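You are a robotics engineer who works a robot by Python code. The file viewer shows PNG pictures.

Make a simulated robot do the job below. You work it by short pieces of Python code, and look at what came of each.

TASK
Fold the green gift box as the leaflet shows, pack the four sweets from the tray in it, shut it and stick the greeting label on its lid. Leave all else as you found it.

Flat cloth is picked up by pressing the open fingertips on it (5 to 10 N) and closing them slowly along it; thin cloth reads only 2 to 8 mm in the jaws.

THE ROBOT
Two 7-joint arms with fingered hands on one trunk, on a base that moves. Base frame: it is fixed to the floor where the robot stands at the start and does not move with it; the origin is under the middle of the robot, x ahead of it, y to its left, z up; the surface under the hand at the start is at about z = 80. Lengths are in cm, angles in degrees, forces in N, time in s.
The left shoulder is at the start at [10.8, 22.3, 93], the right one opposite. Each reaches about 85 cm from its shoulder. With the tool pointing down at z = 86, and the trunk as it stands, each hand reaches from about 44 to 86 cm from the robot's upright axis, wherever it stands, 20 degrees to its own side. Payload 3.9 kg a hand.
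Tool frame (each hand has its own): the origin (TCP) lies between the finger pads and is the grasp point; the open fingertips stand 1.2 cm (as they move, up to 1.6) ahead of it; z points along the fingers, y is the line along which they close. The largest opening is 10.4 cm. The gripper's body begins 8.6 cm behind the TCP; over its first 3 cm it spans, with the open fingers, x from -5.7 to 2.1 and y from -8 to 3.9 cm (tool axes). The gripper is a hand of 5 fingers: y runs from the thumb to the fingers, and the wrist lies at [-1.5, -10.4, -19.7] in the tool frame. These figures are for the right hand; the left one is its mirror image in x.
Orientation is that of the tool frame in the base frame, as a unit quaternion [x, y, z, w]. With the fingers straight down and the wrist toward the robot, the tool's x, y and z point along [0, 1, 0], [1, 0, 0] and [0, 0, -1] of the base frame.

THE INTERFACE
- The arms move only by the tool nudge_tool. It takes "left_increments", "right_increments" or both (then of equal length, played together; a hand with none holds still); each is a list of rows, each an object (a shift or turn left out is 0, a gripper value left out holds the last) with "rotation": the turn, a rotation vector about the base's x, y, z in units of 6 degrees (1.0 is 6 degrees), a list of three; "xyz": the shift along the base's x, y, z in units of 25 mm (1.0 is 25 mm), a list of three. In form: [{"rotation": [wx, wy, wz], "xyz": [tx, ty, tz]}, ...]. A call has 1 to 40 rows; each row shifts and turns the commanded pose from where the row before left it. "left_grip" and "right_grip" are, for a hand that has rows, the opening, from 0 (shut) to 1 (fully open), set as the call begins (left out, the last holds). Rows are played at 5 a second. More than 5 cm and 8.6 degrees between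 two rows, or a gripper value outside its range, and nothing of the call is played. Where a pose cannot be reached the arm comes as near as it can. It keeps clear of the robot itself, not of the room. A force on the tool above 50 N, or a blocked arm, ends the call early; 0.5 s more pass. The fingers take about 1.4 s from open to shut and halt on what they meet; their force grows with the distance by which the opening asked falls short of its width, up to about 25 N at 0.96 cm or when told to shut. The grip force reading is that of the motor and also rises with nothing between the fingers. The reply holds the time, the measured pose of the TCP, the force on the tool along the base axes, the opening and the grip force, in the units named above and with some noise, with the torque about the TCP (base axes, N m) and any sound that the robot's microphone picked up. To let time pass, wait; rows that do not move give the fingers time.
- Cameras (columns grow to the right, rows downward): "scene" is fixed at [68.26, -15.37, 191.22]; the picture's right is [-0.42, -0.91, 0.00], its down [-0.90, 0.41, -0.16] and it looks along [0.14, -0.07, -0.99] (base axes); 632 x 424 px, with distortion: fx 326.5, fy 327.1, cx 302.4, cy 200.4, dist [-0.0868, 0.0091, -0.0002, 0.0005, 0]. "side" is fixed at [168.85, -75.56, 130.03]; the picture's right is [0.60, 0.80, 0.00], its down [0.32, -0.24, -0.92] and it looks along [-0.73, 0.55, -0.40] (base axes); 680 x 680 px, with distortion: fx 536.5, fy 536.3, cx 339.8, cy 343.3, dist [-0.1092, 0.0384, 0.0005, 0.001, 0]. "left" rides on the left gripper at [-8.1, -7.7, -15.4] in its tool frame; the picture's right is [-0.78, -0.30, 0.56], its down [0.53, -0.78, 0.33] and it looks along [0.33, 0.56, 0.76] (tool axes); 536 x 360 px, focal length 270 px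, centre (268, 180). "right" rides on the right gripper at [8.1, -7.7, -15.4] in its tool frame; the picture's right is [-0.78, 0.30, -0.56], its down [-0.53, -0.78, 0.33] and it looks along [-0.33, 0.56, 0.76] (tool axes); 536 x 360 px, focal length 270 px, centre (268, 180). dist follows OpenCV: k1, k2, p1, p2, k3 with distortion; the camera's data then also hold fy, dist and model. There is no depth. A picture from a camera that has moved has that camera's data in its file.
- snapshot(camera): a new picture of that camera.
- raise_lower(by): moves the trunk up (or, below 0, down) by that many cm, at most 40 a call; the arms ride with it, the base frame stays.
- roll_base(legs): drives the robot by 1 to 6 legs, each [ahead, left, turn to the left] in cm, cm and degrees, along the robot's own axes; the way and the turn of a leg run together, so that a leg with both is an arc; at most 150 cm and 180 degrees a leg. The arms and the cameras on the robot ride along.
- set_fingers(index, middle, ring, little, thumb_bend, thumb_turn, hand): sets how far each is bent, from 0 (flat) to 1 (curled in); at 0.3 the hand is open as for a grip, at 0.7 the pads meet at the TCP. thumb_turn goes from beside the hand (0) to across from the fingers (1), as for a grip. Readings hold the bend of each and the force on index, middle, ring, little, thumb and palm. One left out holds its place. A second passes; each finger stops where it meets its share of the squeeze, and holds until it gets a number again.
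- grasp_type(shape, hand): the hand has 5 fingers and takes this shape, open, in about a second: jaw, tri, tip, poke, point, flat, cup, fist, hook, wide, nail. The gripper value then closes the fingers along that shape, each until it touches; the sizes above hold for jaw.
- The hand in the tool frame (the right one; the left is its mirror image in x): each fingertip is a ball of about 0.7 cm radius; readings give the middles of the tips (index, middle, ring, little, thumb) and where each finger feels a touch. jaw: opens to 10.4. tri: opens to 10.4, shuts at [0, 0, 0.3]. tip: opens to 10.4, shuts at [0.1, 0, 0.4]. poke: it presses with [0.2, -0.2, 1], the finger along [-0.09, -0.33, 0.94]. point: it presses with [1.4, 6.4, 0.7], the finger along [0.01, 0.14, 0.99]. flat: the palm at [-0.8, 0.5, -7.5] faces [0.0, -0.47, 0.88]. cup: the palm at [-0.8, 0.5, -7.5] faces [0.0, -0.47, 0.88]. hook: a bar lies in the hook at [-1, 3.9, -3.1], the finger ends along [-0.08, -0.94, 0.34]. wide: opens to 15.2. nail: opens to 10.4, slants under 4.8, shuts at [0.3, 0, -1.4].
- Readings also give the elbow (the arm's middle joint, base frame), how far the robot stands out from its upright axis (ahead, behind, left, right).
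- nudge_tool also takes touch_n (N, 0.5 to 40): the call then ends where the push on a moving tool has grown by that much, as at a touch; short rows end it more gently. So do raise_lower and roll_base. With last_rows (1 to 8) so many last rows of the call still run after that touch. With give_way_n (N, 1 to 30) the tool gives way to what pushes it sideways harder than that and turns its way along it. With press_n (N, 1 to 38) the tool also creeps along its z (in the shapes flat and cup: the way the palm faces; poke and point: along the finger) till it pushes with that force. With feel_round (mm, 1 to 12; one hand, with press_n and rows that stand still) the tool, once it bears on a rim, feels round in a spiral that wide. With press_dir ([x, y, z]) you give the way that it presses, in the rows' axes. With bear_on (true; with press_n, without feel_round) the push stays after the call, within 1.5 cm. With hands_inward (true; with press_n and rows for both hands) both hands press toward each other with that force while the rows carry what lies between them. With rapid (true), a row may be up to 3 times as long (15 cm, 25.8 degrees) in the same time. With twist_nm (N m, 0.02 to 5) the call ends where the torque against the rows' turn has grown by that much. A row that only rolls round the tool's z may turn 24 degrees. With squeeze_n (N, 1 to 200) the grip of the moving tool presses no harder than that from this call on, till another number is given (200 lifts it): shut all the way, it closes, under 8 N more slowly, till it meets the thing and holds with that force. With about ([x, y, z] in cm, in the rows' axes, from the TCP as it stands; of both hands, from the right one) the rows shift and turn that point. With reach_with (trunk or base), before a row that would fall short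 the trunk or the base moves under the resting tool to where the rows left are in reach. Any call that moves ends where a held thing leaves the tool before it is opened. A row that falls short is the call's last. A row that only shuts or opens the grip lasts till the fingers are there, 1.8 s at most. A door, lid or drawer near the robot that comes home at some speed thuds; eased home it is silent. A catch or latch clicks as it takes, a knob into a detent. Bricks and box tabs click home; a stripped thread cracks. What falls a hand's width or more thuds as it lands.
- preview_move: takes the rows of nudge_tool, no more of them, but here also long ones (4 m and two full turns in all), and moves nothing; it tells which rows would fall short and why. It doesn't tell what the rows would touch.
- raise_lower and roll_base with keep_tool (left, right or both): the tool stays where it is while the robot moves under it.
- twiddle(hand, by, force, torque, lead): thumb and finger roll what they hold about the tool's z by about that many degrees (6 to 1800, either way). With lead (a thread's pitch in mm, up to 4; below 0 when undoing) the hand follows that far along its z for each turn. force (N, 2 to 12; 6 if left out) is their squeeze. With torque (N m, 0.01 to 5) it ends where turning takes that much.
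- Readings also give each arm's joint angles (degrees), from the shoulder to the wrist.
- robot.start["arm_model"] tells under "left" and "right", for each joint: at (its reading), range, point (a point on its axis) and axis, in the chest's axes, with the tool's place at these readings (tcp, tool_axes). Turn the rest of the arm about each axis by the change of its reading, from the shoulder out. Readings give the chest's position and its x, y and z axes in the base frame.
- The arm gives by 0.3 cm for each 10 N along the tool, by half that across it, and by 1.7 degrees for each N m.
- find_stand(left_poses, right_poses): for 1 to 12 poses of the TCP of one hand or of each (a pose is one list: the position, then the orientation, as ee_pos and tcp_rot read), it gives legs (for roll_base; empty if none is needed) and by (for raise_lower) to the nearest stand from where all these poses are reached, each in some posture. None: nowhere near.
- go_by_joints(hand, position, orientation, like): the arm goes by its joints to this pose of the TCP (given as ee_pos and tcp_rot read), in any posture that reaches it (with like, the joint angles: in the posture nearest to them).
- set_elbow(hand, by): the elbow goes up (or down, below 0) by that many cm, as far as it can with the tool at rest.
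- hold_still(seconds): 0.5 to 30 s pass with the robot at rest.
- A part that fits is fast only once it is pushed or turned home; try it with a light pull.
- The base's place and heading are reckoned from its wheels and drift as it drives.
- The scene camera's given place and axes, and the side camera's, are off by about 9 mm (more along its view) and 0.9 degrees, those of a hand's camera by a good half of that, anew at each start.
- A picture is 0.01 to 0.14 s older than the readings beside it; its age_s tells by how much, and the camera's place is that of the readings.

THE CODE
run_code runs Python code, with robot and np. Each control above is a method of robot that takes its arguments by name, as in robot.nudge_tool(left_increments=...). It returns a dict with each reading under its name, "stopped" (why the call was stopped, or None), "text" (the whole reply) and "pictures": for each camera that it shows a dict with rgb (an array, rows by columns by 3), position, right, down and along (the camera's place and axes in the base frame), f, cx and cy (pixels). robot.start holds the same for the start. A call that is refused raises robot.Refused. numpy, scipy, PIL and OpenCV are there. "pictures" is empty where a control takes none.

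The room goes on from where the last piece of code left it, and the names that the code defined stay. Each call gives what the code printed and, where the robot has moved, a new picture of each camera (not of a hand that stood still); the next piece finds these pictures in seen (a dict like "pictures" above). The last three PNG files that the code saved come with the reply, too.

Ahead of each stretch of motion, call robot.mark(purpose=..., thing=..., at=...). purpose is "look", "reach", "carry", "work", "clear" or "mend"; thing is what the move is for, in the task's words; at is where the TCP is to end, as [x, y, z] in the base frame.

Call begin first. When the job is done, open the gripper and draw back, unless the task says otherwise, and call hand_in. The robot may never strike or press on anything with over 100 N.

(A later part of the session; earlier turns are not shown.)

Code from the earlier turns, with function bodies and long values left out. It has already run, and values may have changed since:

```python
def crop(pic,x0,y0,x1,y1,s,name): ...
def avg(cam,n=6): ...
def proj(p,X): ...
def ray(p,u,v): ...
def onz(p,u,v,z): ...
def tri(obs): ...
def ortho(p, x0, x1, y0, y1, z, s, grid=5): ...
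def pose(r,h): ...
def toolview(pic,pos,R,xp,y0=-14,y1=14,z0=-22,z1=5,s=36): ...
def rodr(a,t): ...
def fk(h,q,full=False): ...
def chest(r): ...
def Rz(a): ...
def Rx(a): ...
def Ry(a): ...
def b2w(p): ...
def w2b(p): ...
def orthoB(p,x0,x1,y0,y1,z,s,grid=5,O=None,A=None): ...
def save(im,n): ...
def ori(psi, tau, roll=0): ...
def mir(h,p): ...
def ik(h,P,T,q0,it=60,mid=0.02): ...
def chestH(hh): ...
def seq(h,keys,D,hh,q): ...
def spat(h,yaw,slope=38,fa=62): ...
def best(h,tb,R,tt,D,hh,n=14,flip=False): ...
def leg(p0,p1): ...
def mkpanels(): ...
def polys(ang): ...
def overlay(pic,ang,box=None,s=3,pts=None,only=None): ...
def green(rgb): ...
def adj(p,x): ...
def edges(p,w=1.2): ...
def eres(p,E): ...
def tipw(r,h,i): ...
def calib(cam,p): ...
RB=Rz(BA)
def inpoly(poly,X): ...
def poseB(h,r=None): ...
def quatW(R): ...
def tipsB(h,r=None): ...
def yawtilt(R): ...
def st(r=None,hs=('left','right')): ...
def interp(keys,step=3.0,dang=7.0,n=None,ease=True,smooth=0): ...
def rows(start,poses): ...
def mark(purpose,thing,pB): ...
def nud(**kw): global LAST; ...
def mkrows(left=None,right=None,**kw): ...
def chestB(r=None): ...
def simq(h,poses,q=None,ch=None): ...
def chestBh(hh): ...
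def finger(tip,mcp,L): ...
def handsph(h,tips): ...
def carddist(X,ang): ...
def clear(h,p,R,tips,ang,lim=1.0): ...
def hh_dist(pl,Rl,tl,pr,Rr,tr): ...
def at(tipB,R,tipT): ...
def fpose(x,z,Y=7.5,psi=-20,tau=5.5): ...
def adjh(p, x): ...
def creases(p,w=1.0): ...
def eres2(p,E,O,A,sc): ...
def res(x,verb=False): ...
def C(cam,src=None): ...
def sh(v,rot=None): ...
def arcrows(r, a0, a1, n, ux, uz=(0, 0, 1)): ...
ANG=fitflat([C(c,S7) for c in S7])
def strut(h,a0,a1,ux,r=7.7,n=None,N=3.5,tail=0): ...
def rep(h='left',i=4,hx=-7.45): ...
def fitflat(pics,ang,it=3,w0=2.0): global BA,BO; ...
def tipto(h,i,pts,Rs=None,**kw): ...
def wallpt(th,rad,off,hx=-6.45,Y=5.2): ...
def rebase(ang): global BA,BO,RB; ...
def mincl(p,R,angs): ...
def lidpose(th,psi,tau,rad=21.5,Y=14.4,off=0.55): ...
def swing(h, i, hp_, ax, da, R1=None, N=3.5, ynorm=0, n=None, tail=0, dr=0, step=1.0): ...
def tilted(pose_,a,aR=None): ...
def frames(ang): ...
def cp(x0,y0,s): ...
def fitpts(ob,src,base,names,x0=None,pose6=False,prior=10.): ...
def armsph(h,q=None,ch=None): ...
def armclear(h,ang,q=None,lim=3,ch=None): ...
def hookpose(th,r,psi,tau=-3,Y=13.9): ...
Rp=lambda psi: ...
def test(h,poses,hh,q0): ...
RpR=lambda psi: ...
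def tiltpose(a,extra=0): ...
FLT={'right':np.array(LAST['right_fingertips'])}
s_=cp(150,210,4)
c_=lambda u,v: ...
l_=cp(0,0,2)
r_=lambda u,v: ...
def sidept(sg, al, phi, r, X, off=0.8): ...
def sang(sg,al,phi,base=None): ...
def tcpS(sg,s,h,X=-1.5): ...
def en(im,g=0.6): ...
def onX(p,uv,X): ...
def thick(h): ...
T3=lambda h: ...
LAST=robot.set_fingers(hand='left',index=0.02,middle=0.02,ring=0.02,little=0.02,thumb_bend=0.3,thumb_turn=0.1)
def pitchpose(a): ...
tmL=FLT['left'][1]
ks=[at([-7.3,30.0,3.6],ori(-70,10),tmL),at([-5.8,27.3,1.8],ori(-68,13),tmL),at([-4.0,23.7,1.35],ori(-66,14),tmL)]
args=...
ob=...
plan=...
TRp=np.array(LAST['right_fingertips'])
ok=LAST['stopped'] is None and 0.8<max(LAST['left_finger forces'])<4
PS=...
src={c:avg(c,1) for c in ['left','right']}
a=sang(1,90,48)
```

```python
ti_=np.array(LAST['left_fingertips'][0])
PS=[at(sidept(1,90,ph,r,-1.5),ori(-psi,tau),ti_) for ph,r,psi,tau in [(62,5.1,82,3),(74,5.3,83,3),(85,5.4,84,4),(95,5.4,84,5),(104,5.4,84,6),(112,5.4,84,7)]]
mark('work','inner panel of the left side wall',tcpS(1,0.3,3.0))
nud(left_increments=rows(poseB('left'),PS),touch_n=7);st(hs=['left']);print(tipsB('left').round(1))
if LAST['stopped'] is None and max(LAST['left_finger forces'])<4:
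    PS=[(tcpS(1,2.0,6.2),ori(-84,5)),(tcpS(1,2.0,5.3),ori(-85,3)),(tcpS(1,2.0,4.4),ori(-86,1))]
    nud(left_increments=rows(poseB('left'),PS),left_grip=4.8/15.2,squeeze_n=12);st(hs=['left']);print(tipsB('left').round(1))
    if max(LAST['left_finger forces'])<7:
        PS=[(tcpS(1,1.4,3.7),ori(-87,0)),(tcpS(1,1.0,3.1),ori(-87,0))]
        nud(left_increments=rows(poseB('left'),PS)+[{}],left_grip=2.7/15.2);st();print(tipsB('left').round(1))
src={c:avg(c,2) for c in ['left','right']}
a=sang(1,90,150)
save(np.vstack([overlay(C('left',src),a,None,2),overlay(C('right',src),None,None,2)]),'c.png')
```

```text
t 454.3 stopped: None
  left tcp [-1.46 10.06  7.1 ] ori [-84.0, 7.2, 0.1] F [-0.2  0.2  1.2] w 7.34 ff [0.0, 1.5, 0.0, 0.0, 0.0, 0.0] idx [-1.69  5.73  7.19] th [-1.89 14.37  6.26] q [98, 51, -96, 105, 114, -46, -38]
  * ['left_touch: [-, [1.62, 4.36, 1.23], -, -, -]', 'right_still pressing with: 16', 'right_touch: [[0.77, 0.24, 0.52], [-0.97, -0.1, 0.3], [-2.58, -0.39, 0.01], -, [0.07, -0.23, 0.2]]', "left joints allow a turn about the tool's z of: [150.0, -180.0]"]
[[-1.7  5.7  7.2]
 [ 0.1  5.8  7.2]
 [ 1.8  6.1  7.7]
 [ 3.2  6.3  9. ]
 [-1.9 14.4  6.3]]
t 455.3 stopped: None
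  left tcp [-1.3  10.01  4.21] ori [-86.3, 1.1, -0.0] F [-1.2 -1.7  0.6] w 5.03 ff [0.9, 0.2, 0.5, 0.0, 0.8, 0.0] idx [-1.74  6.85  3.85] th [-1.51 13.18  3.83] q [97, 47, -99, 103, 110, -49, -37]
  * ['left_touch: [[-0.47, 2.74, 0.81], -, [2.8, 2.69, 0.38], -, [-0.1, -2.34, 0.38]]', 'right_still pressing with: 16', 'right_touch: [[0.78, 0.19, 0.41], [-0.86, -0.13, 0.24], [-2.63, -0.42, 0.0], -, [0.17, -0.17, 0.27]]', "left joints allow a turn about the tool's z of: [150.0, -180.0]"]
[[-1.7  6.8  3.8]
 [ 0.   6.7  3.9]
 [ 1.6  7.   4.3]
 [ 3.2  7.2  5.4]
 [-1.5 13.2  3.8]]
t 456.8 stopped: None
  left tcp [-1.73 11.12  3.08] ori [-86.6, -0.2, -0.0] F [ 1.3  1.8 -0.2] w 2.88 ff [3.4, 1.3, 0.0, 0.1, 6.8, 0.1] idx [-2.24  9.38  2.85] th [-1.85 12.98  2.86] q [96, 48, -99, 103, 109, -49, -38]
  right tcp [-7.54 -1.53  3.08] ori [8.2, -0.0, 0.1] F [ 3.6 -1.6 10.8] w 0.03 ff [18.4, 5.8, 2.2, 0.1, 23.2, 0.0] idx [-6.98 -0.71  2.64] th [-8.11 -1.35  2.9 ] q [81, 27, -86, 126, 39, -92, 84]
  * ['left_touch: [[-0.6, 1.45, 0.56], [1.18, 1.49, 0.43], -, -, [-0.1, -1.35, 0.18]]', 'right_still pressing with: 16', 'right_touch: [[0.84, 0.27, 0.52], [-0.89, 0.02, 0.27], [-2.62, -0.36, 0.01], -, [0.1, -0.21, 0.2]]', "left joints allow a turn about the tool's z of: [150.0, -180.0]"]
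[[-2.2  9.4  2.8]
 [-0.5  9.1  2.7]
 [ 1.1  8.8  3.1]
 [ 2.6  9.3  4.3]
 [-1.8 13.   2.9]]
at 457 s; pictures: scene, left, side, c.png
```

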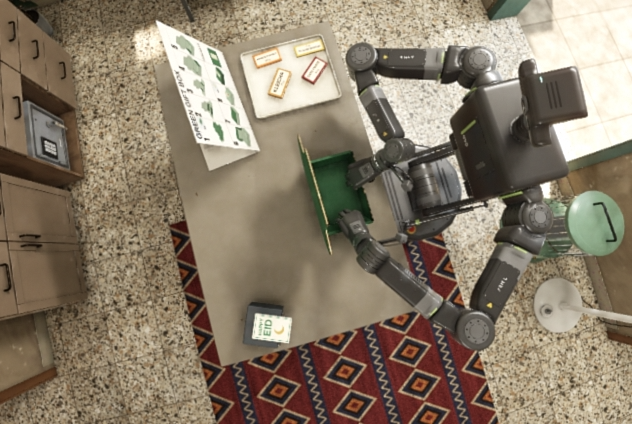

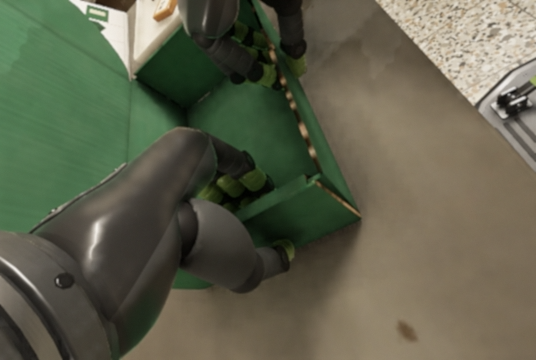

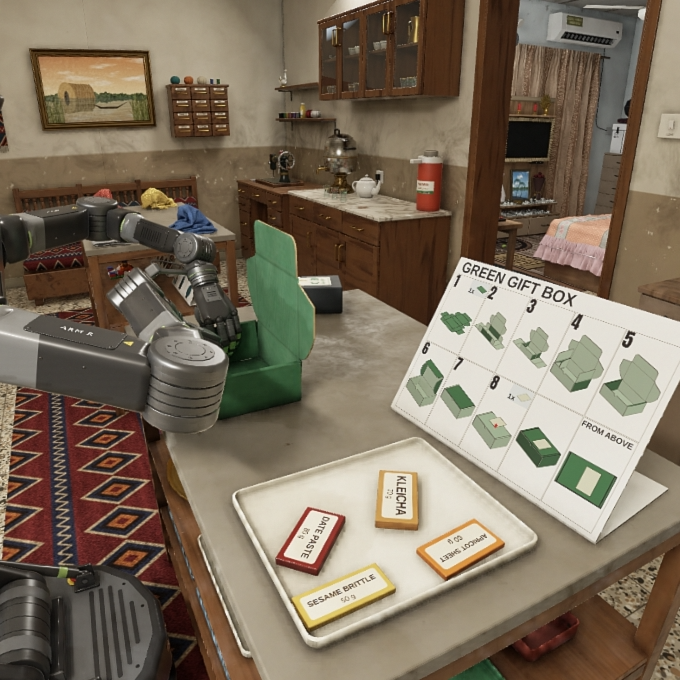

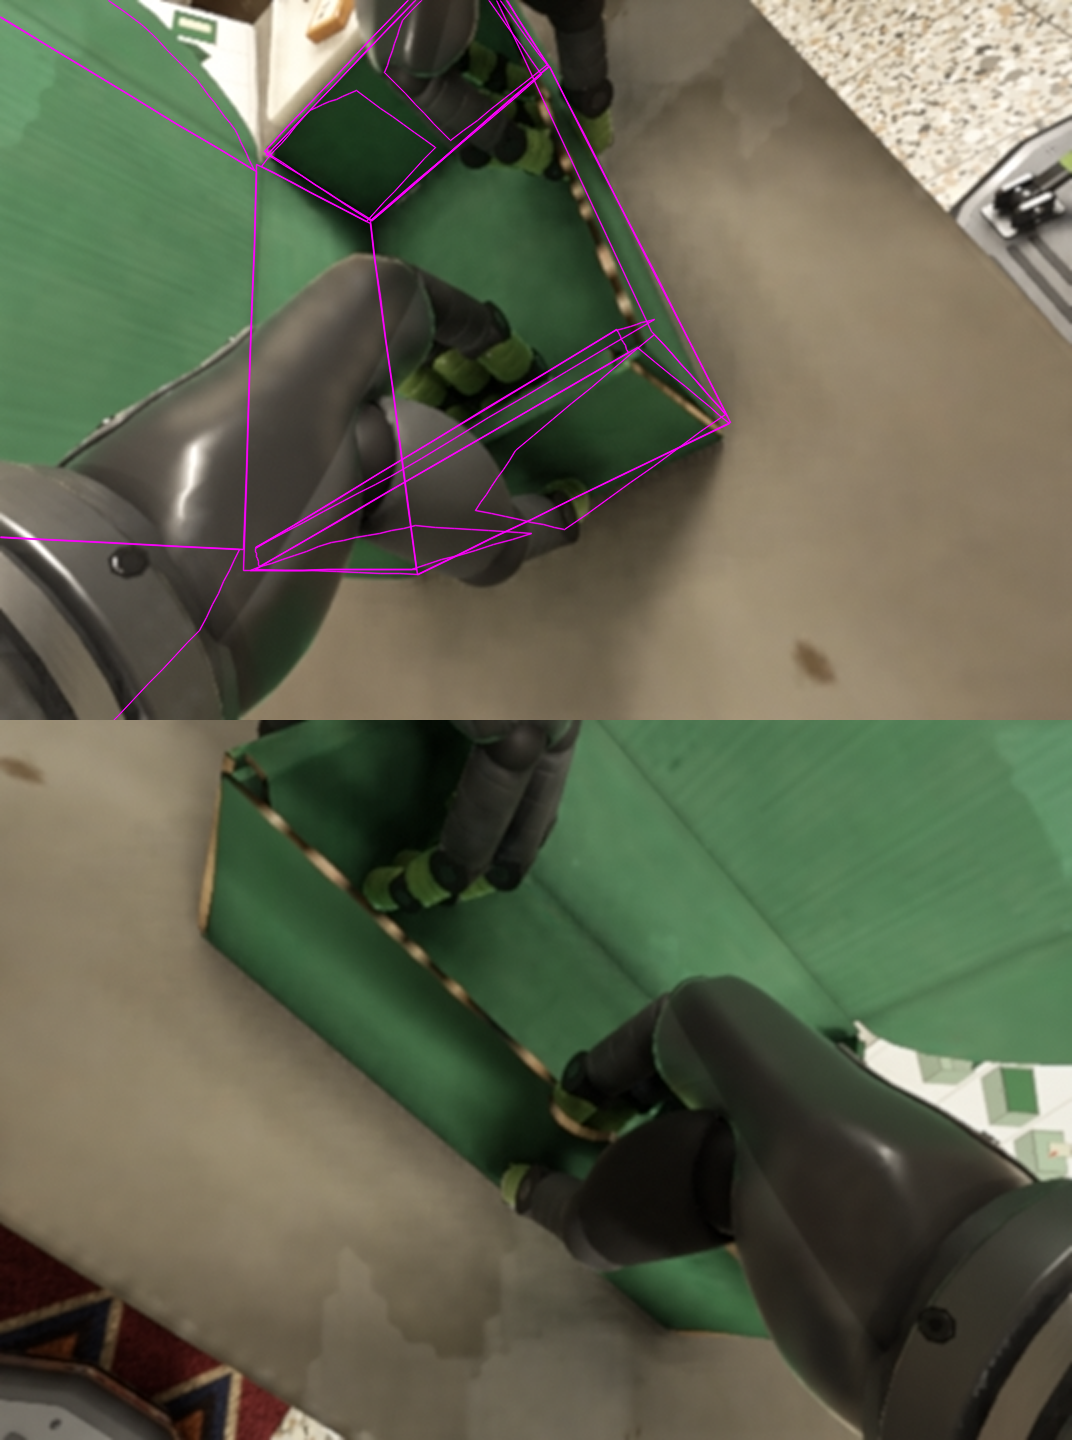

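```python
p,R=poseB('left')
PS=[(p+[0,0.35,0.05],ori(-87,4)),(p+[0,0.7,0.1],ori(-87.5,8)),(p+[0,0.95,0.15],ori(-88,11.5)),(p+[0,1.1,0.15],ori(-88,14))]
nud(left_increments=rows((p,R),PS)+[{}]*4,left_grip=0.0,squeeze_n=200);st(hs=['left']);print(thick('left'))
if 'heard' not in LAST['text'] and max(thick('left'))<1.25:
    p,R=poseB('left')
    PS=[(p+[0,-0.05,-0.12],ori(-88,9)),(p+[0,-0.12,-0.25],ori(-88,4)),(p+[0,-0.2,-0.35],ori(-88,-1)),(p+[0,-0.25,-0.4],ori(-88,-4))]
    nud(left_increments=rows((p,R),PS)+[{}]*2);st(hs=['left']);print(thick('left'))
pr_=C('right',{'right':avg('right',4)})
save(en(overlay(pr_,None,(90,0,230,130),7),0.5),'a.png')
```

```text
t 458.9 stopped: None
  left tcp [-1.61 12.33  3.26] ori [-88.3, 13.7, -0.0] F [-1.7 -0.7 -3. ] w 1.29 ff [10.2, 4.9, 1.0, 2.7, 18.5, 0.0] idx [-1.99 11.33  3.26] th [-1.66 13.09  2.99] q [87, 55, -92, 101, 124, -46, -58]
  * ['left_mean force: [0.52, -1.77, -3.41]', 'left_touch: [[-0.41, 0.56, 0.2], [1.08, 0.79, 0.09], [2.82, 0.79, -0.21], [4.34, 1.18, -1.24], [-0.09, -0.4, 0.26]]', 'right_mean force: [0.72, -0.47, 14.95]', 'right_still pressing with: 16', 'right_touch: [[0.82, 0.26, 0.58], [-0.9, -0.02, 0.24], [-2.5, -0.38, -0.06], -, [0.22, -0.18, 0.13]]', "left joints allow a turn about the tool's z of: [150.0, -20.0]"]
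[0.93, 1.08, 0.96]
t 460.5 stopped: None
  left tcp [-1.49 12.11  3.08] ori [-88.1, -3.7, -0.1] F [-1.4 -0.   1.4] w 1.13 ff [11.5, 6.5, 0.6, 0.0, 18.6, 0.1] idx [-1.83 11.18  2.89] th [-1.62 13.08  3.01] q [98, 47, -101, 102, 109, -52, -38]
  * ['left_mean force: [-1.14, -1.85, 1.23]', 'left_touch: [[-0.3, 0.5, 0.27], [1.09, 0.51, 0.26], [2.84, 0.58, -0.1], -, [-0.13, -0.46, 0.13]]', 'right_mean force: [0.84, 1.25, 15.43]', 'right_still pressing with: 16', 'right_touch: [[0.75, 0.15, 0.48], [-0.94, -0.06, 0.38], [-2.6, -0.39, 0.05], -, [0.24, -0.15, 0.18]]', "left joints allow a turn about the tool's z of: [150.0, -180.0]"]
[0.95, 0.92, 0.95]
at 460 s; pictures: scene, left, side, a.png
```

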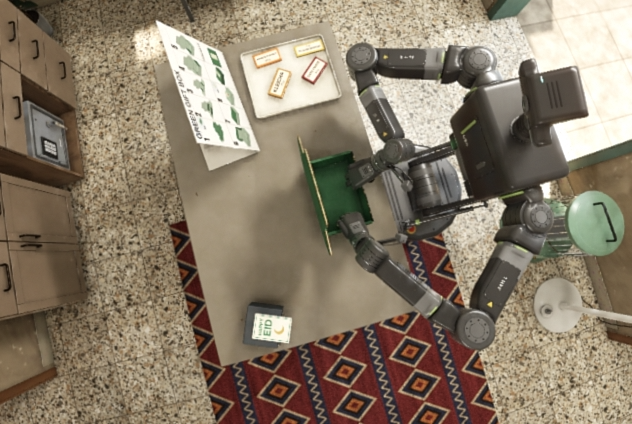

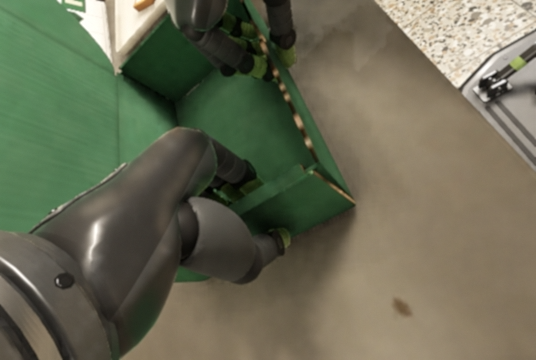

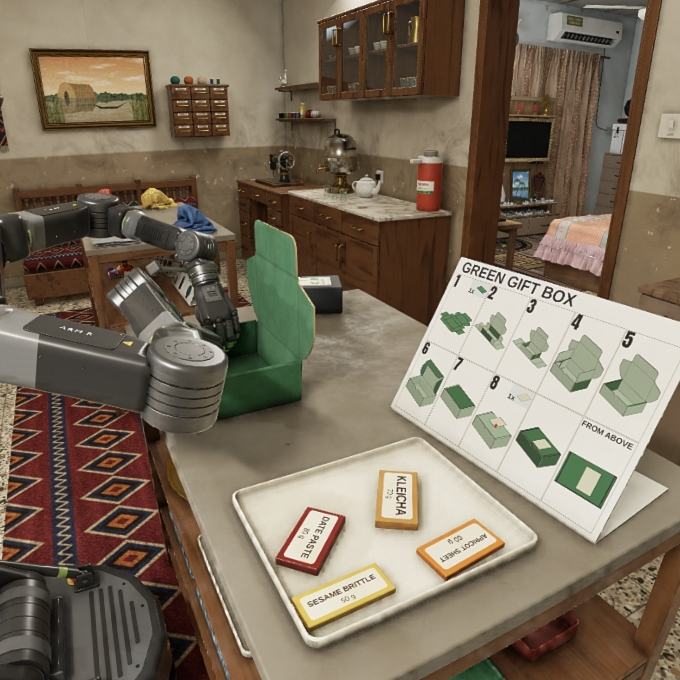

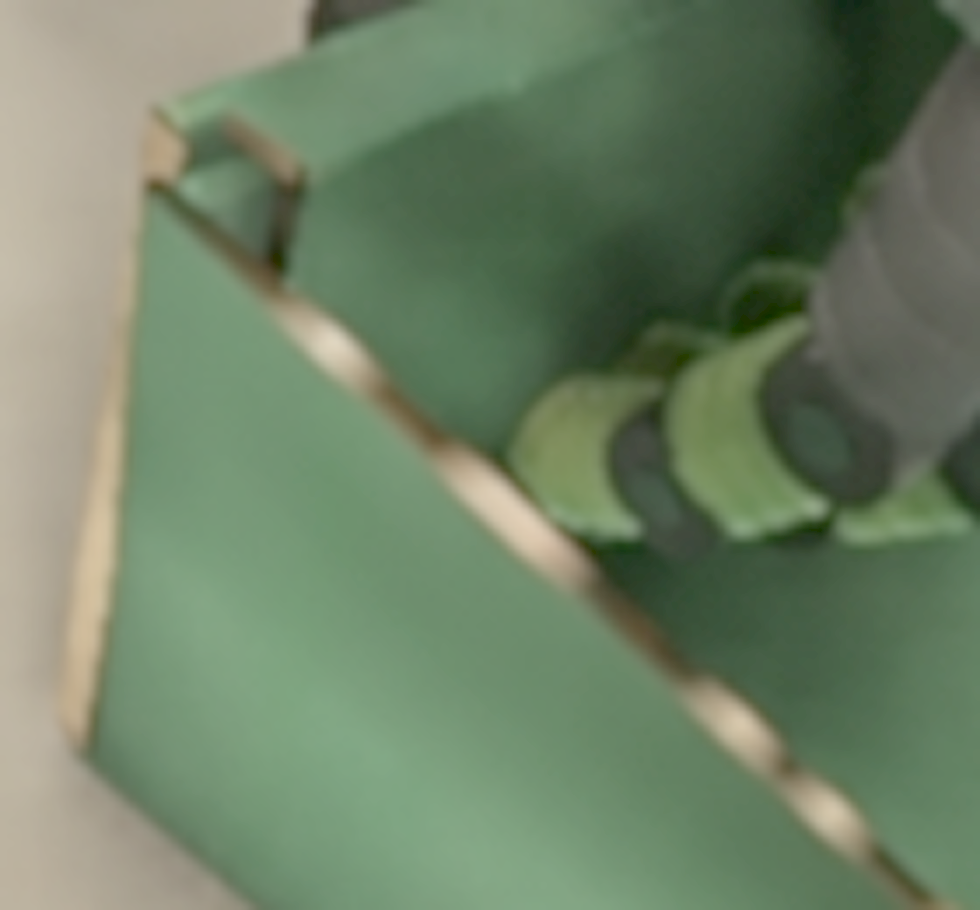

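```python
p,R=poseB('left')
PS=[(p+[0,-0.05,-0.15],ori(-88,-7)),(p+[0,-0.1,-0.3],ori(-88,-10))]
nud(left_increments=rows((p,R),PS)+[{}]*2);st(hs=['left']);print(thick('left'))
pr_=C('right',{'right':avg('right',4)})
save(en(overlay(pr_,None,(90,0,230,130),7),0.5),'a.png')
```

```text
t 461.5 stopped: None
  left tcp [-1.43 11.94  3.16] ori [-88.0, -9.9, 0.5] F [-1.3  2.7  5.6] w 0.97 ff [11.1, 7.0, 0.5, 0.0, 20.9, 0.0] idx [-1.97 11.2   2.74] th [-1.56 13.03  3.12] q [101, 44, -103, 102, 105, -56, -33]
  * ['left_mean force: [-3.26, -1.84, 6.21]', 'left_touch: [[-0.63, 0.4, 0.31], [1.12, 0.42, 0.27], [2.86, 0.44, 0.02], -, [-0.1, -0.6, 0.04]]', 'right_mean force: [1.83, 1.84, 14.97]', 'right_still pressing with: 16', 'right_touch: [[0.81, 0.21, 0.56], [-0.96, -0.15, 0.31], [-2.56, -0.36, 0.04], -, [0.25, -0.18, 0.24]]', "left joints allow a turn about the tool's z of: [150.0, -180.0]", 'heard: click, click']
[0.96, 0.92, 0.92]
at 461 s; pictures: scene, left, side, a.png
```

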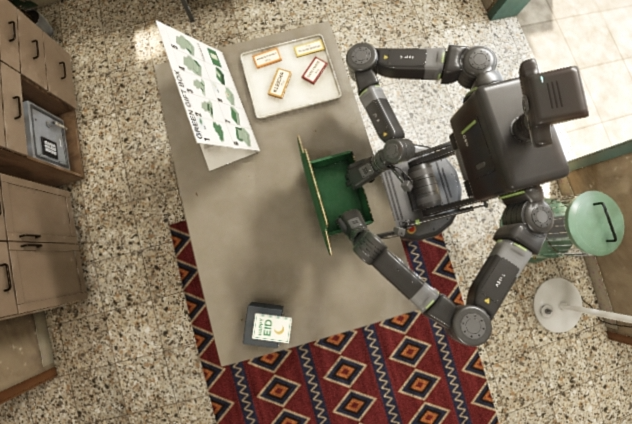

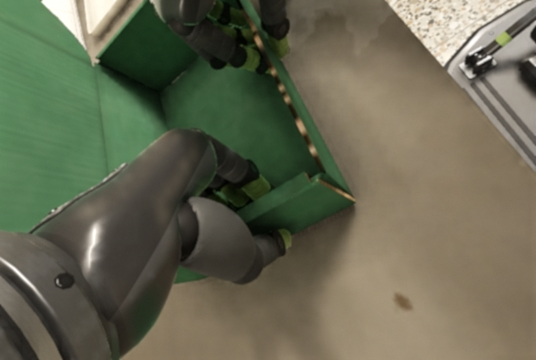

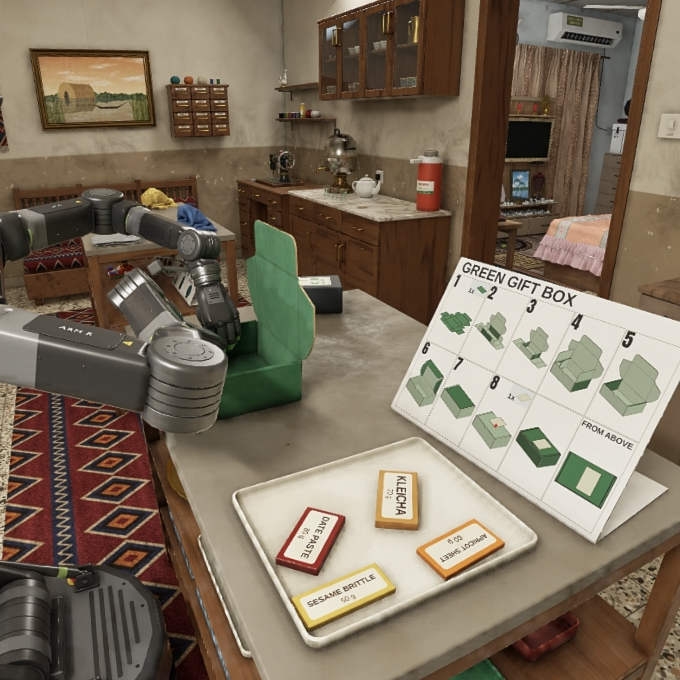

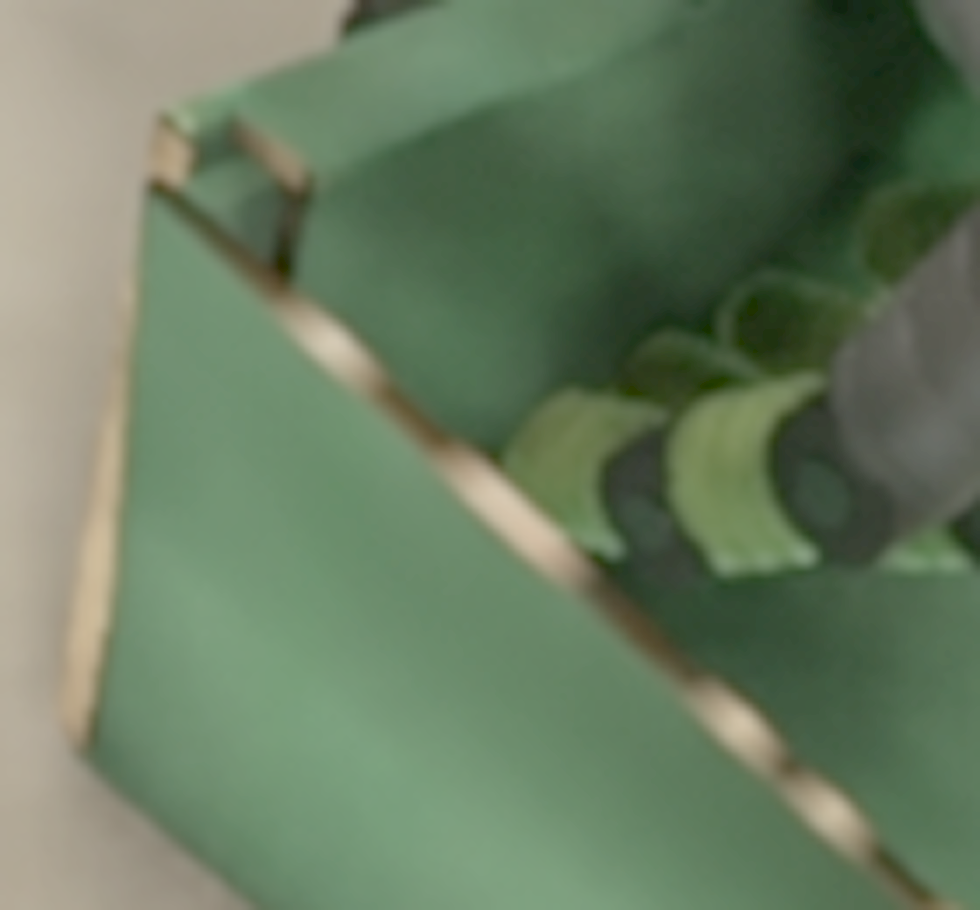

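```python
ANG.update(sideL=90,spL=90,inL=90,ebL=90,efL=90)
src={c:avg(c,8) for c in ['scene','side']}
save(overlay(C('side',src),None,(260,455,520,645),5),'a.png')
save(overlay(C('scene',src),None,(240,28,345,112),11),'b.png')
```

```text
at 461 s; pictures: a.png, b.png
```

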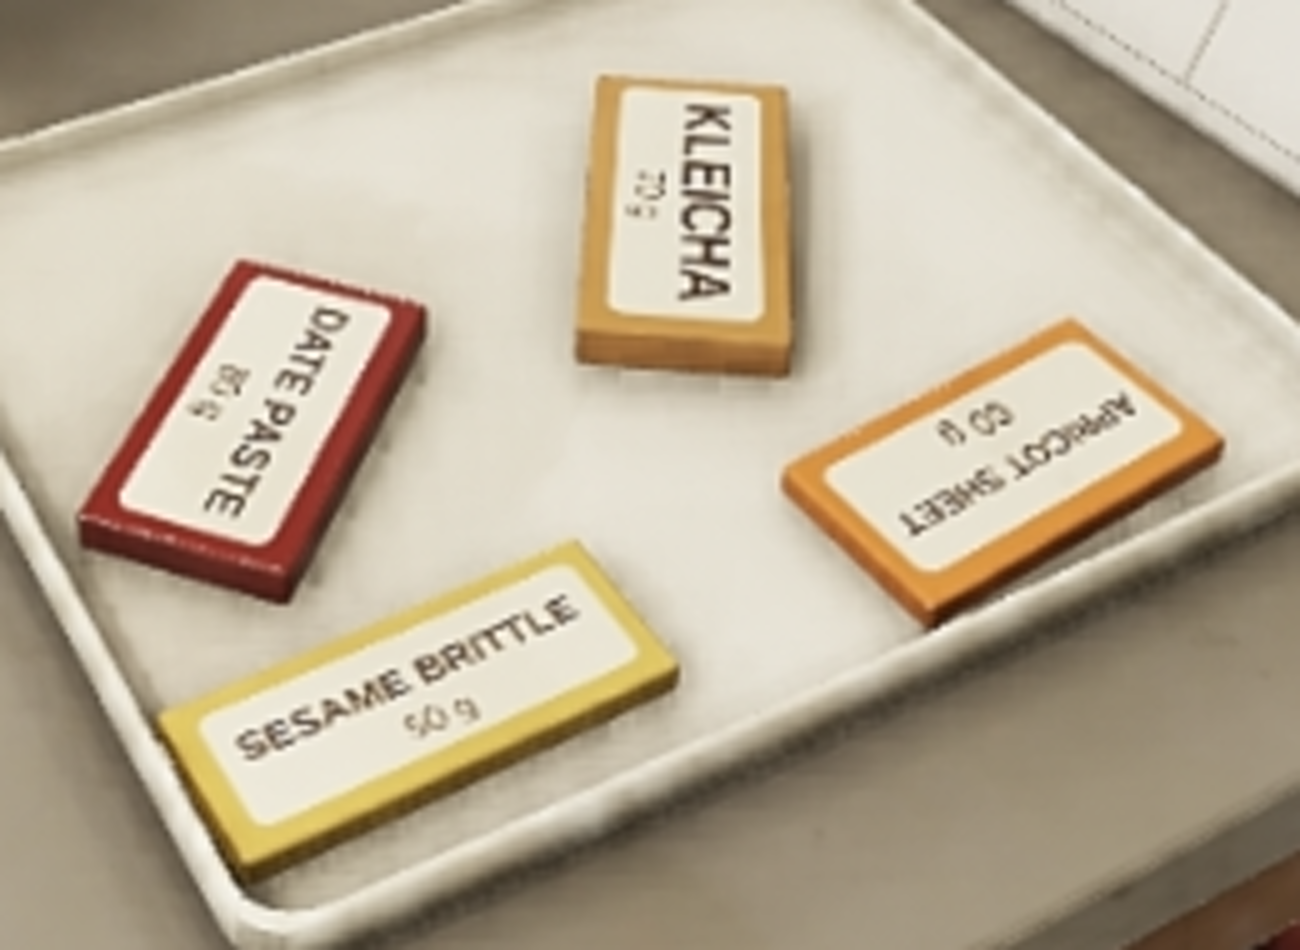

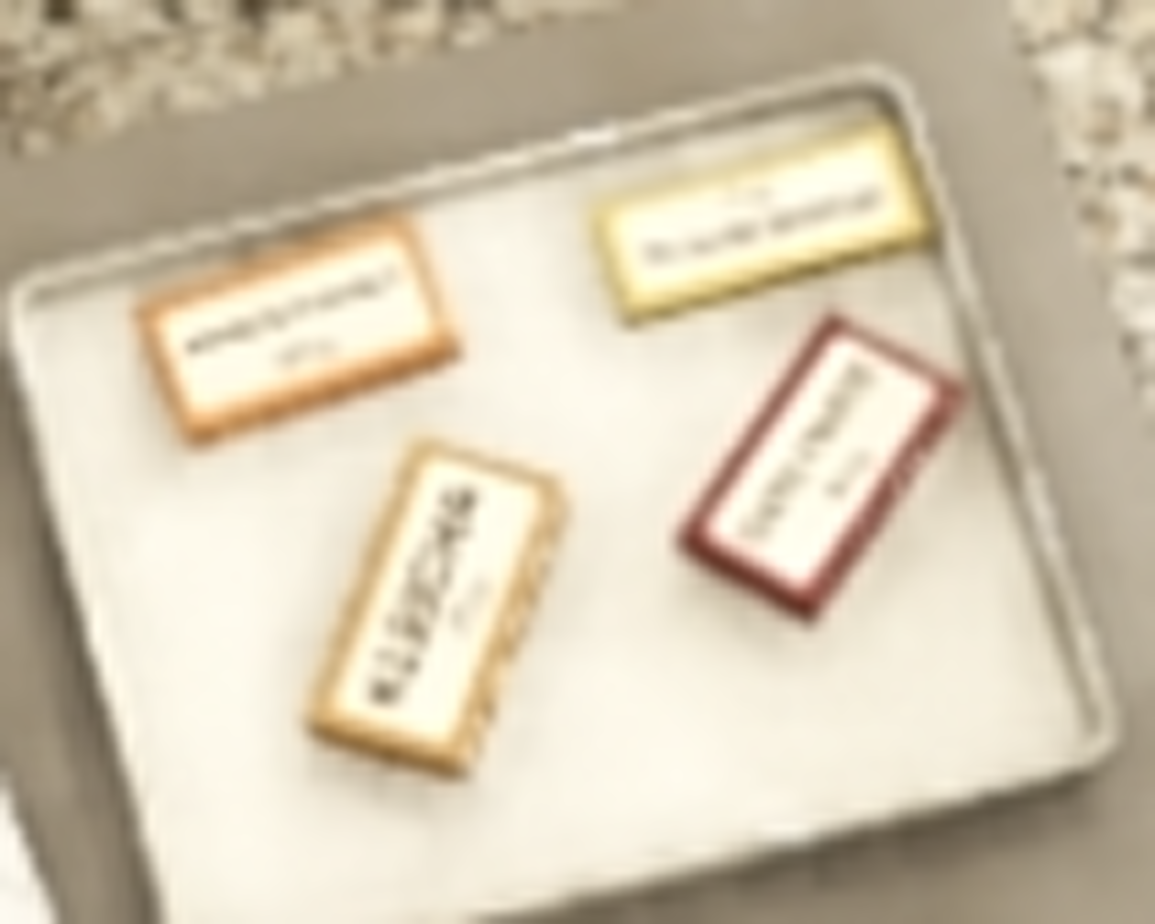

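```python
sd=C('side',src);sc=C('scene',src);fs=cp(260,455,5);fc=cp(240,28,11)
SW={'kleicha':([(598,75),(788,88),(790,342),(576,330)],[(462,765),(303,718),(416,435),(568,478)],[(790,376),(576,362)]),
'date':([(240,260),(427,303),(288,575),(78,515)],[(812,612),(678,530),(833,307),(965,388)],[(288,604),(80,543)]),
'apricot':([(1068,317),(1224,441),(930,605),(782,470)],[(192,440),(131,297),(405,208),(462,350)],[(930,629),(1224,461)]),
'sesame':([(575,540),(680,663),(243,863),(158,714)],[(625,320),(588,200),(892,118),(930,235)],[(680,688),(243,885)])}
SWT={}
for n,(a_,b_,bot) in SW.items():
    P=[];E=[]
    for u,v in zip(a_,b_):
        X,e=tri([(sd,*fs(*u)),(sc,*fc(*v))]);P.append(w2b(X));E.append(np.abs(e).max())
    P=np.array(P);z=P[:,2].mean()
    Q=np.array([w2b(onz(sd,*fs(*u),80+z)) for u in a_])
    L=np.linalg.norm(Q-np.roll(Q,-1,0),axis=1);e=(Q[1]-Q[0])+(Q[2]-Q[3]);f=(Q[2]-Q[1])+(Q[3]-Q[0]);lg=f if L[1]>L[0] else e
    k=2 if n!='sesame' else 1;o=w2b(sd['position']);d=RB.T@ray(sd,*fs(*bot[0]));t=((Q[k]-o)[:2]@d[:2])/(d[:2]@d[:2]);zb=(o+t*d)[2]
    print(n,'top z',P[:,2].round(2),'err',np.round(E,1),'centre',Q.mean(0).round(2),'sides',L.round(1),'long axis',round(np.degrees(np.arctan2(lg[1],lg[0])),1),'bottom',round(zb,2));SWT[n]=Q
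rim=[((255,925),(885,72)),((1305,330),(15,295))]
for u,v in rim[:1]: X,e=tri([(sd,*fs(*u)),(sc,*fc(*v))]);print('rim',w2b(X).round(1),e)
print([w2b(onz(sd,*fs(*u),81.6)).round(1) for u in [(270,925),(700,740),(1290,475),(160,765),(0,455)]])
```

```text
kleicha top z [1.84 1.79 1.82 1.82] err [0.4 0.2 0.3 0.9] centre [  7.1  -45.66   1.82] sides [ 5.5 10.7  5.5 10.9] long axis -126.0 bottom 0.69
date top z [1.59 1.77 1.72 1.59] err [0.5 0.3 0.  0.6] centre [ -6.53 -46.9    1.67] sides [5.2 9.8 5.3 9.7] long axis -138.9 bottom 0.74
apricot top z [1.31 1.45 1.52 1.16] err [0.2 1.3 1.1 0.2] centre [  8.72 -57.     1.36] sides [5.4 9.6 5.2 9.8] long axis -176.7 bottom 0.61
sesame top z [1.17 1.51 1.56 1.32] err [0.4 0.6 0.8 0.5] centre [ -7.29 -56.27   1.39] sides [ 4.2 10.8  4.3 10.7] long axis 179.7 bottom 0.6
rim [-13.1 -60.1   1.7] [array([ 2. , -0.2]), array([0.6, 0. ])]
[array([-12.9, -60.1,   1.6]), array([ -2.8, -60.5,   1.6]), array([ 14.1, -61.3,   1.6]), array([-13.2, -55.5,   1.6]), array([-12.9, -45.3,   1.6])]
at 461 s; pictures: none, as the robot has not moved
```

```python
ANG.update(dx=0.1,dy=0.1,yaw=-0.6,front=87,back=84,lid=5.3);rebase(ANG)
TJ=lambda h,w:mir(h,np.array([[0.56,w/2+.6,0.4],[-1.1,w/2+.65,0.4],[-2.7,w/2+.8,0],[-4.2,w/2+.9,-1.3],[0.1,-w/2-.7,0.3]]))
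TL5=TJ('left',5.0);p,R=poseB('left')
kl=[(p+[0,-0.2,3.5],ori(-86,-3)),(np.array([-1.5,13,11.]),ori(-75,0,-5)),(np.array([0.5,18,14.]),ori(-35,0,-25)),at([8.5,21.5,13.8],ori(-8,0,-42),TL5[0]),at([10.2,19.0,13.5],ori(0,0,-45),TL5[0]),at([10.0,16.3,13.4],ori(0,0,-45),TL5[0])]
args,PS=mkrows(left=kl,step=2.4,dang=7.5,smooth=1)
for (p,R),q in zip(PS['left'],simq('left',PS['left'])):
    print(np.round(p+R@TL5[0],1),q,clear('left',p,R,TL5,ANG,0.7),armclear('left',ANG,q[0]))
```

```text
[-2.   8.7  3.8] ([99, 45, -97, 102, 105, -58, -33], 0.0, 0) [] []
[-2.   8.7  6. ] ([97, 48, -92, 102, 107, -59, -34], 0.0, 0) [] []
[-1.7  9.1  8.3] ([96, 50, -88, 103, 108, -61, -29], 0.0, 0) [] []
[-1.2  9.8 10.1] ([96, 52, -85, 103, 109, -62, -24], 0.0, 0) [] []
[-0.7 10.6 11.2] ([95, 53, -82, 103, 108, -62, -18], 0.0, 0) [] []
[-0.  11.5 11.7] ([93, 55, -80, 103, 108, -62, -12], 0.0, 0) [] []
[ 0.6 12.4 12.3] ([92, 57, -78, 103, 107, -61, -7], 0.0, 0) [] []
[ 1.3 13.3 12.8] ([91, 59, -77, 104, 107, -60, -1], 0.0, 0) [] []
[ 1.9 14.3 13.2] ([90, 60, -75, 104, 106, -60, 6], 0.0, 0) [] []
[ 2.6 15.4 13.6] ([89, 62, -74, 104, 105, -59, 12], 0.0, 0) [] []
[ 3.6 16.5 13.8] ([87, 64, -73, 104, 105, -57, 16], 0.0, 0) [] []
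[ 4.9 17.8 13.9] ([85, 66, -71, 103, 105, -54, 20], 0.0, 0) [] []
[ 6.2 19.1 13.9] ([83, 67, -70, 102, 104, -51, 24], 0.0, 0) [] []
[ 7.5 20.3 13.8] ([80, 68, -69, 102, 104, -48, 29], 0.0, 0) [] []
[ 8.7 20.6 13.7] ([79, 68, -69, 102, 100, -44, 37], 0.0, 0) [] []
[ 9.6 19.5 13.6] ([79, 68, -70, 105, 91, -40, 49], 0.0, 0) [] []
[10.  17.7 13.5] ([79, 65, -70, 106, 85, -39, 57], 0.0, 0) ['idx3/dustL 0.5'] []
[10.  16.3 13.4] ([78, 64, -70, 107, 82, -40, 61], 0.0, 0) ['idx3/dustL 0.5'] []
at 461 s; pictures: none, as the robot has not moved
```

```python
print(ANG)
print({k:(len(v) if isinstance(v,list) else v) for k,v in args.items()})
print(kl)
print(TL5)
st()
```

```text
{'dx': 0, 'dy': 0, 'yaw': 0, 'front': 87, 'back': 84, 'lid': 5.3, 'ebL': 90, 'efL': 90, 'ebR': 90, 'efR': 90, 'sideR': 90, 'spR': 90, 'inR': 90, 'sideL': 90, 'spL': 90, 'inL': 90}
{'left_increments': 18}
[(array([-1.6500858 , 11.62558303,  6.66      ]), array([[ 0.99756405,  0.06966087, -0.00365077],
       [ 0.06975647, -0.99619692,  0.05220847],
       [ 0.        , -0.05233596, -0.99862953]])), (array([-1.5, 13. , 11. ]), array([[ 0.96225019,  0.25881905, -0.08418598],
       [ 0.25783416, -0.96592583, -0.02255757],
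       [-0.08715574,  0.        , -0.9961947 ]])), (array([ 0.5, 18. , 14. ]), array([[ 0.51983679,  0.81915204, -0.24240388],
       [ 0.74240388, -0.57357644, -0.34618861],
       [-0.42261826,  0.        , -0.90630779]])), (array([ 5.52533741, 22.60859513, 13.72254479]), array([[ 0.10342577,  0.99026807, -0.09312498],
       [ 0.73591259, -0.1391731 , -0.66261867],
       [-0.66913061,  0.        , -0.74314483]])), (array([ 7.1       , 19.67882251, 13.38686292]), array([[ 0.        ,  1.        ,  0.        ],
       [ 0.70710678,  0.        , -0.70710678],
       [-0.70710678,  0.        , -0.70710678]])), (array([ 6.9       , 16.97882251, 13.28686292]), array([[ 0.        ,  1.        ,  0.        ],
       [ 0.70710678,  0.        , -0.70710678],
       [-0.70710678,  0.        , -0.70710678]]))]
[[-0.56  3.1   0.4 ]
 [ 1.1   3.15  0.4 ]
 [ 2.7   3.3   0.  ]
 [ 4.2   3.4  -1.3 ]
 [-0.1  -3.2   0.3 ]]
t 461.5 stopped: None
  left tcp [-1.65 11.83  3.16] ori [-87.4, -9.9, 0.5] F [-1.3  2.7  5.6] w 0.97 ff [11.1, 7.0, 0.5, 0.0, 20.9, 0.0] idx [-2.18 11.08  2.74] th [-1.8  12.91  3.12] q [101, 44, -103, 102, 105, -56, -33]
  right tcp [-7.55 -1.74  2.92] ori [8.8, 0.1, 0.1] F [ 2.7 -1.  14.5] w 0.03 ff [18.6, 5.8, 2.2, 0.0, 23.7, 0.1] idx [-6.99 -0.91  2.48] th [-8.18 -1.61  2.75] q [80, 26, -86, 126, 39, -92, 83]
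  * ['left_mean force: [-3.26, -1.84, 6.21]', 'left_touch: [[-0.63, 0.4, 0.31], [1.12, 0.42, 0.27], [2.86, 0.44, 0.02], -, [-0.1, -0.6, 0.04]]', 'right_mean force: [1.83, 1.84, 14.97]', 'right_still pressing with: 16', 'right_touch: [[0.81, 0.21, 0.56], [-0.96, -0.15, 0.31], [-2.56, -0.36, 0.04], -, [0.25, -0.18, 0.24]]', "left joints allow a turn about the tool's z of: [150.0, -180.0]", 'heard: click, click']
at 461 s; pictures: none, as the robot has not moved
```

```python
a=[{'xyz':[0,0,0],'rotation':[0,0,0]}]+args['left_increments']
mark('reach','left dust flap of the lid',kl[-1][0])
nud(left_increments=a,left_grip=5.0/15.2)
st()
sc=avg('scene',4);sd=avg('side',4)
A=dict(ANG)
save(overlay(sd,A,(150,150,550,500),3),'a.png')
save(overlay(sc,A,(170,130,430,330),4),'b.png')
```

```text
t 468.4 stopped: None
  left tcp [ 6.95 16.95 12.4 ] ori [0.1, -0.1, -45.3] F [0.6 0.6 0.3] w 4.95 ff [0.4, 0.1, 0.1, 0.0, 0.1, 0.1] idx [10.17 16.27 12.53] th [ 3.65 16.82 12.21] q [107, 64, -109, 108, 88, -23, 63]
  right tcp [-7.4  -1.63  2.86] ori [8.8, 0.2, 0.1] F [ 2.7 -1.2 16.9] w 0.03 ff [19.9, 6.0, 1.9, 0.0, 23.4, 0.0] idx [-6.89 -0.82  2.37] th [-7.98 -1.38  2.67] q [80, 27, -86, 126, 38, -92, 84]
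  * ['left_touch: [[-0.72, 2.53, 0.42], -, -, -, -]', 'right_still pressing with: 16', 'right_touch: [[0.74, 0.31, 0.47], [-0.86, -0.13, 0.29], [-2.55, -0.37, -0.06], -, [0.18, -0.23, 0.21]]', "left joints allow a turn about the tool's z of: [0.0, -170.0]", 'heard: click, click, click, click']
at 468 s; pictures: scene, left, side, a.png, b.png
```

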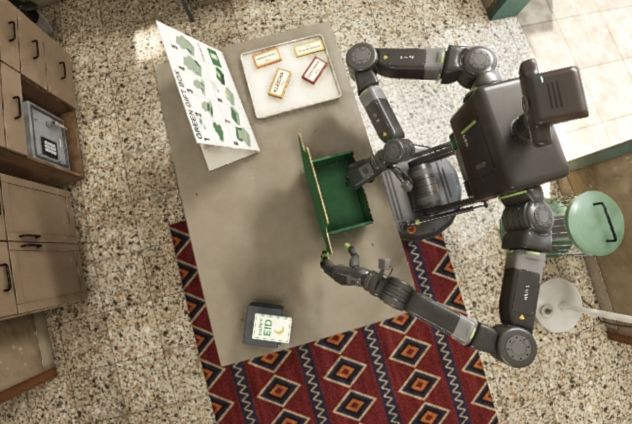

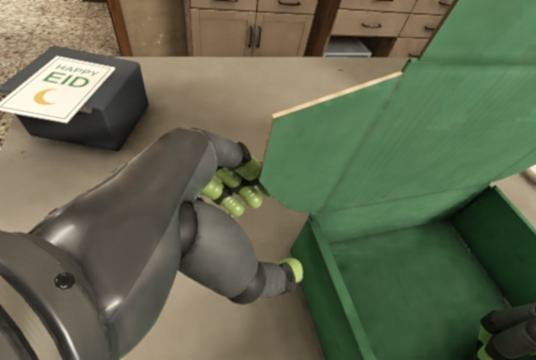

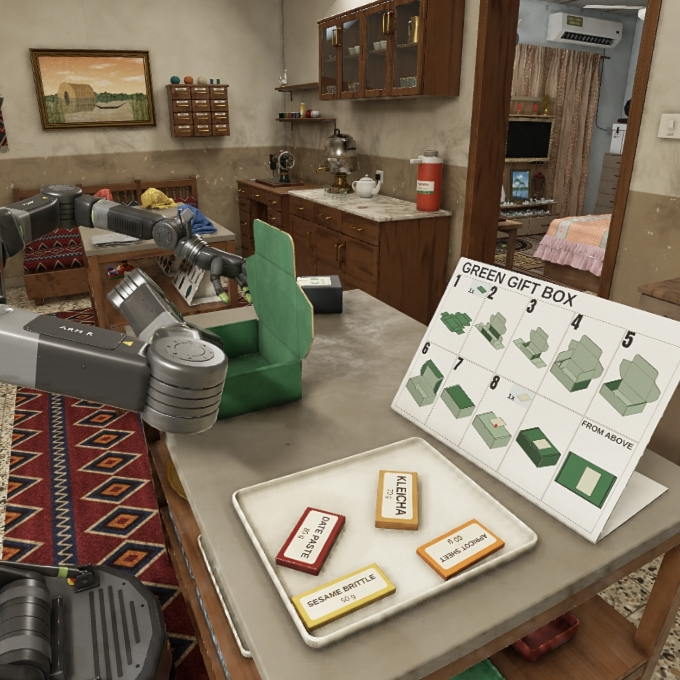

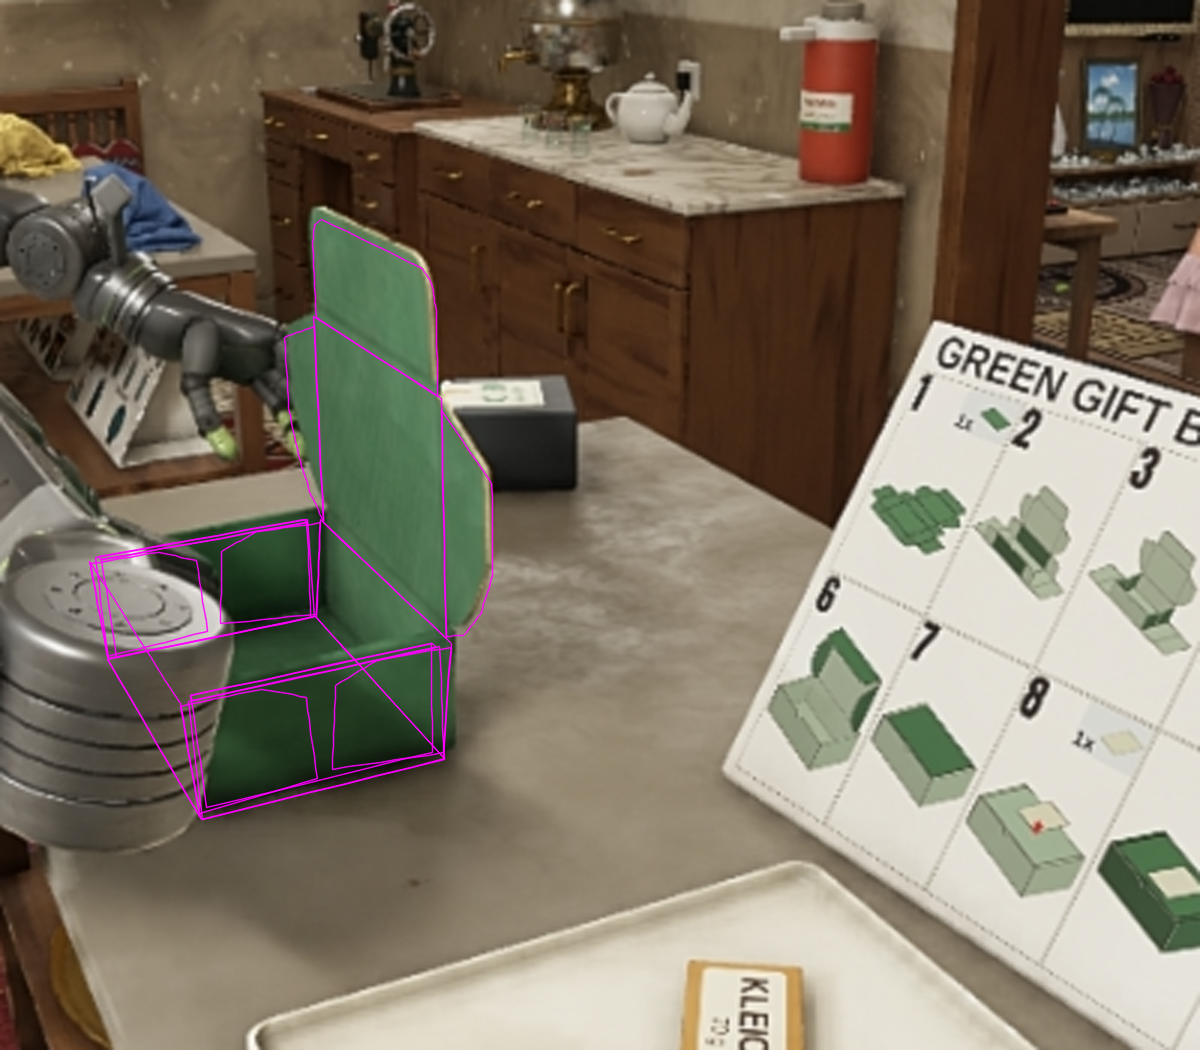

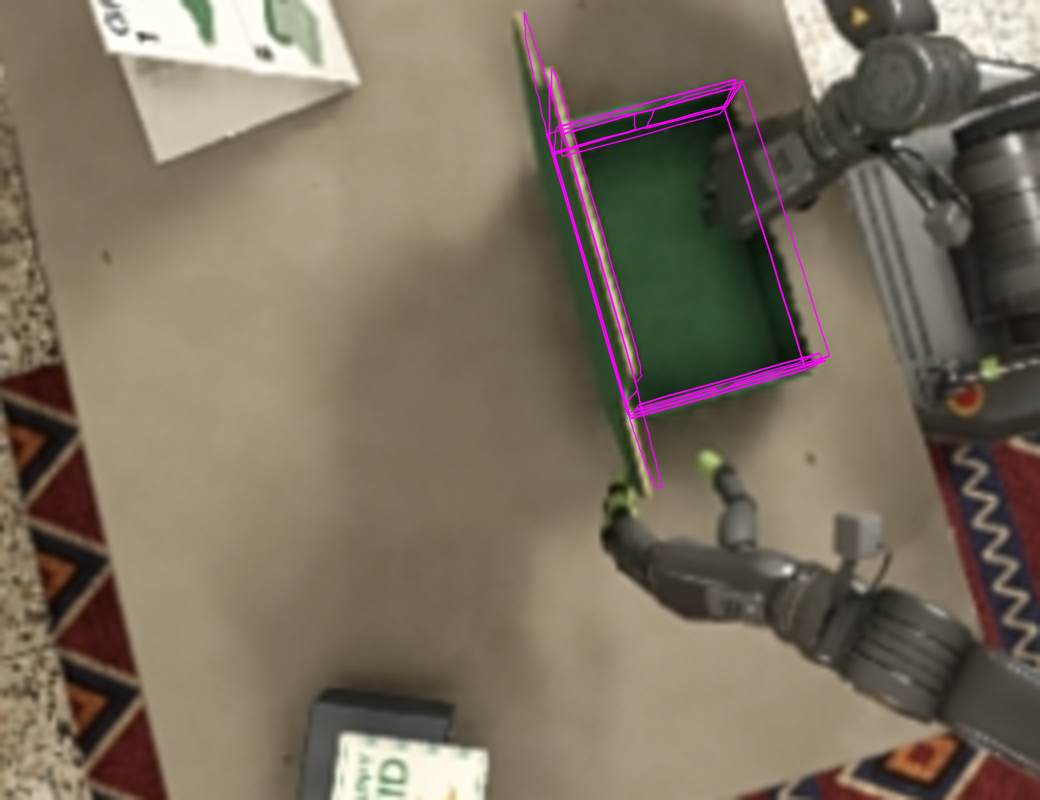

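```python
lc=avg('left',6)
save(overlay(dict(lc,rgb=en(lc['rgb'],0.6)),None,(250,120,536,360),4),'a.png')
save(overlay(dict(lc,rgb=en(lc['rgb'],0.6)),ANG,(200,0,536,360),3),'b.png')
```

```text
at 468 s; pictures: a.png, b.png
```

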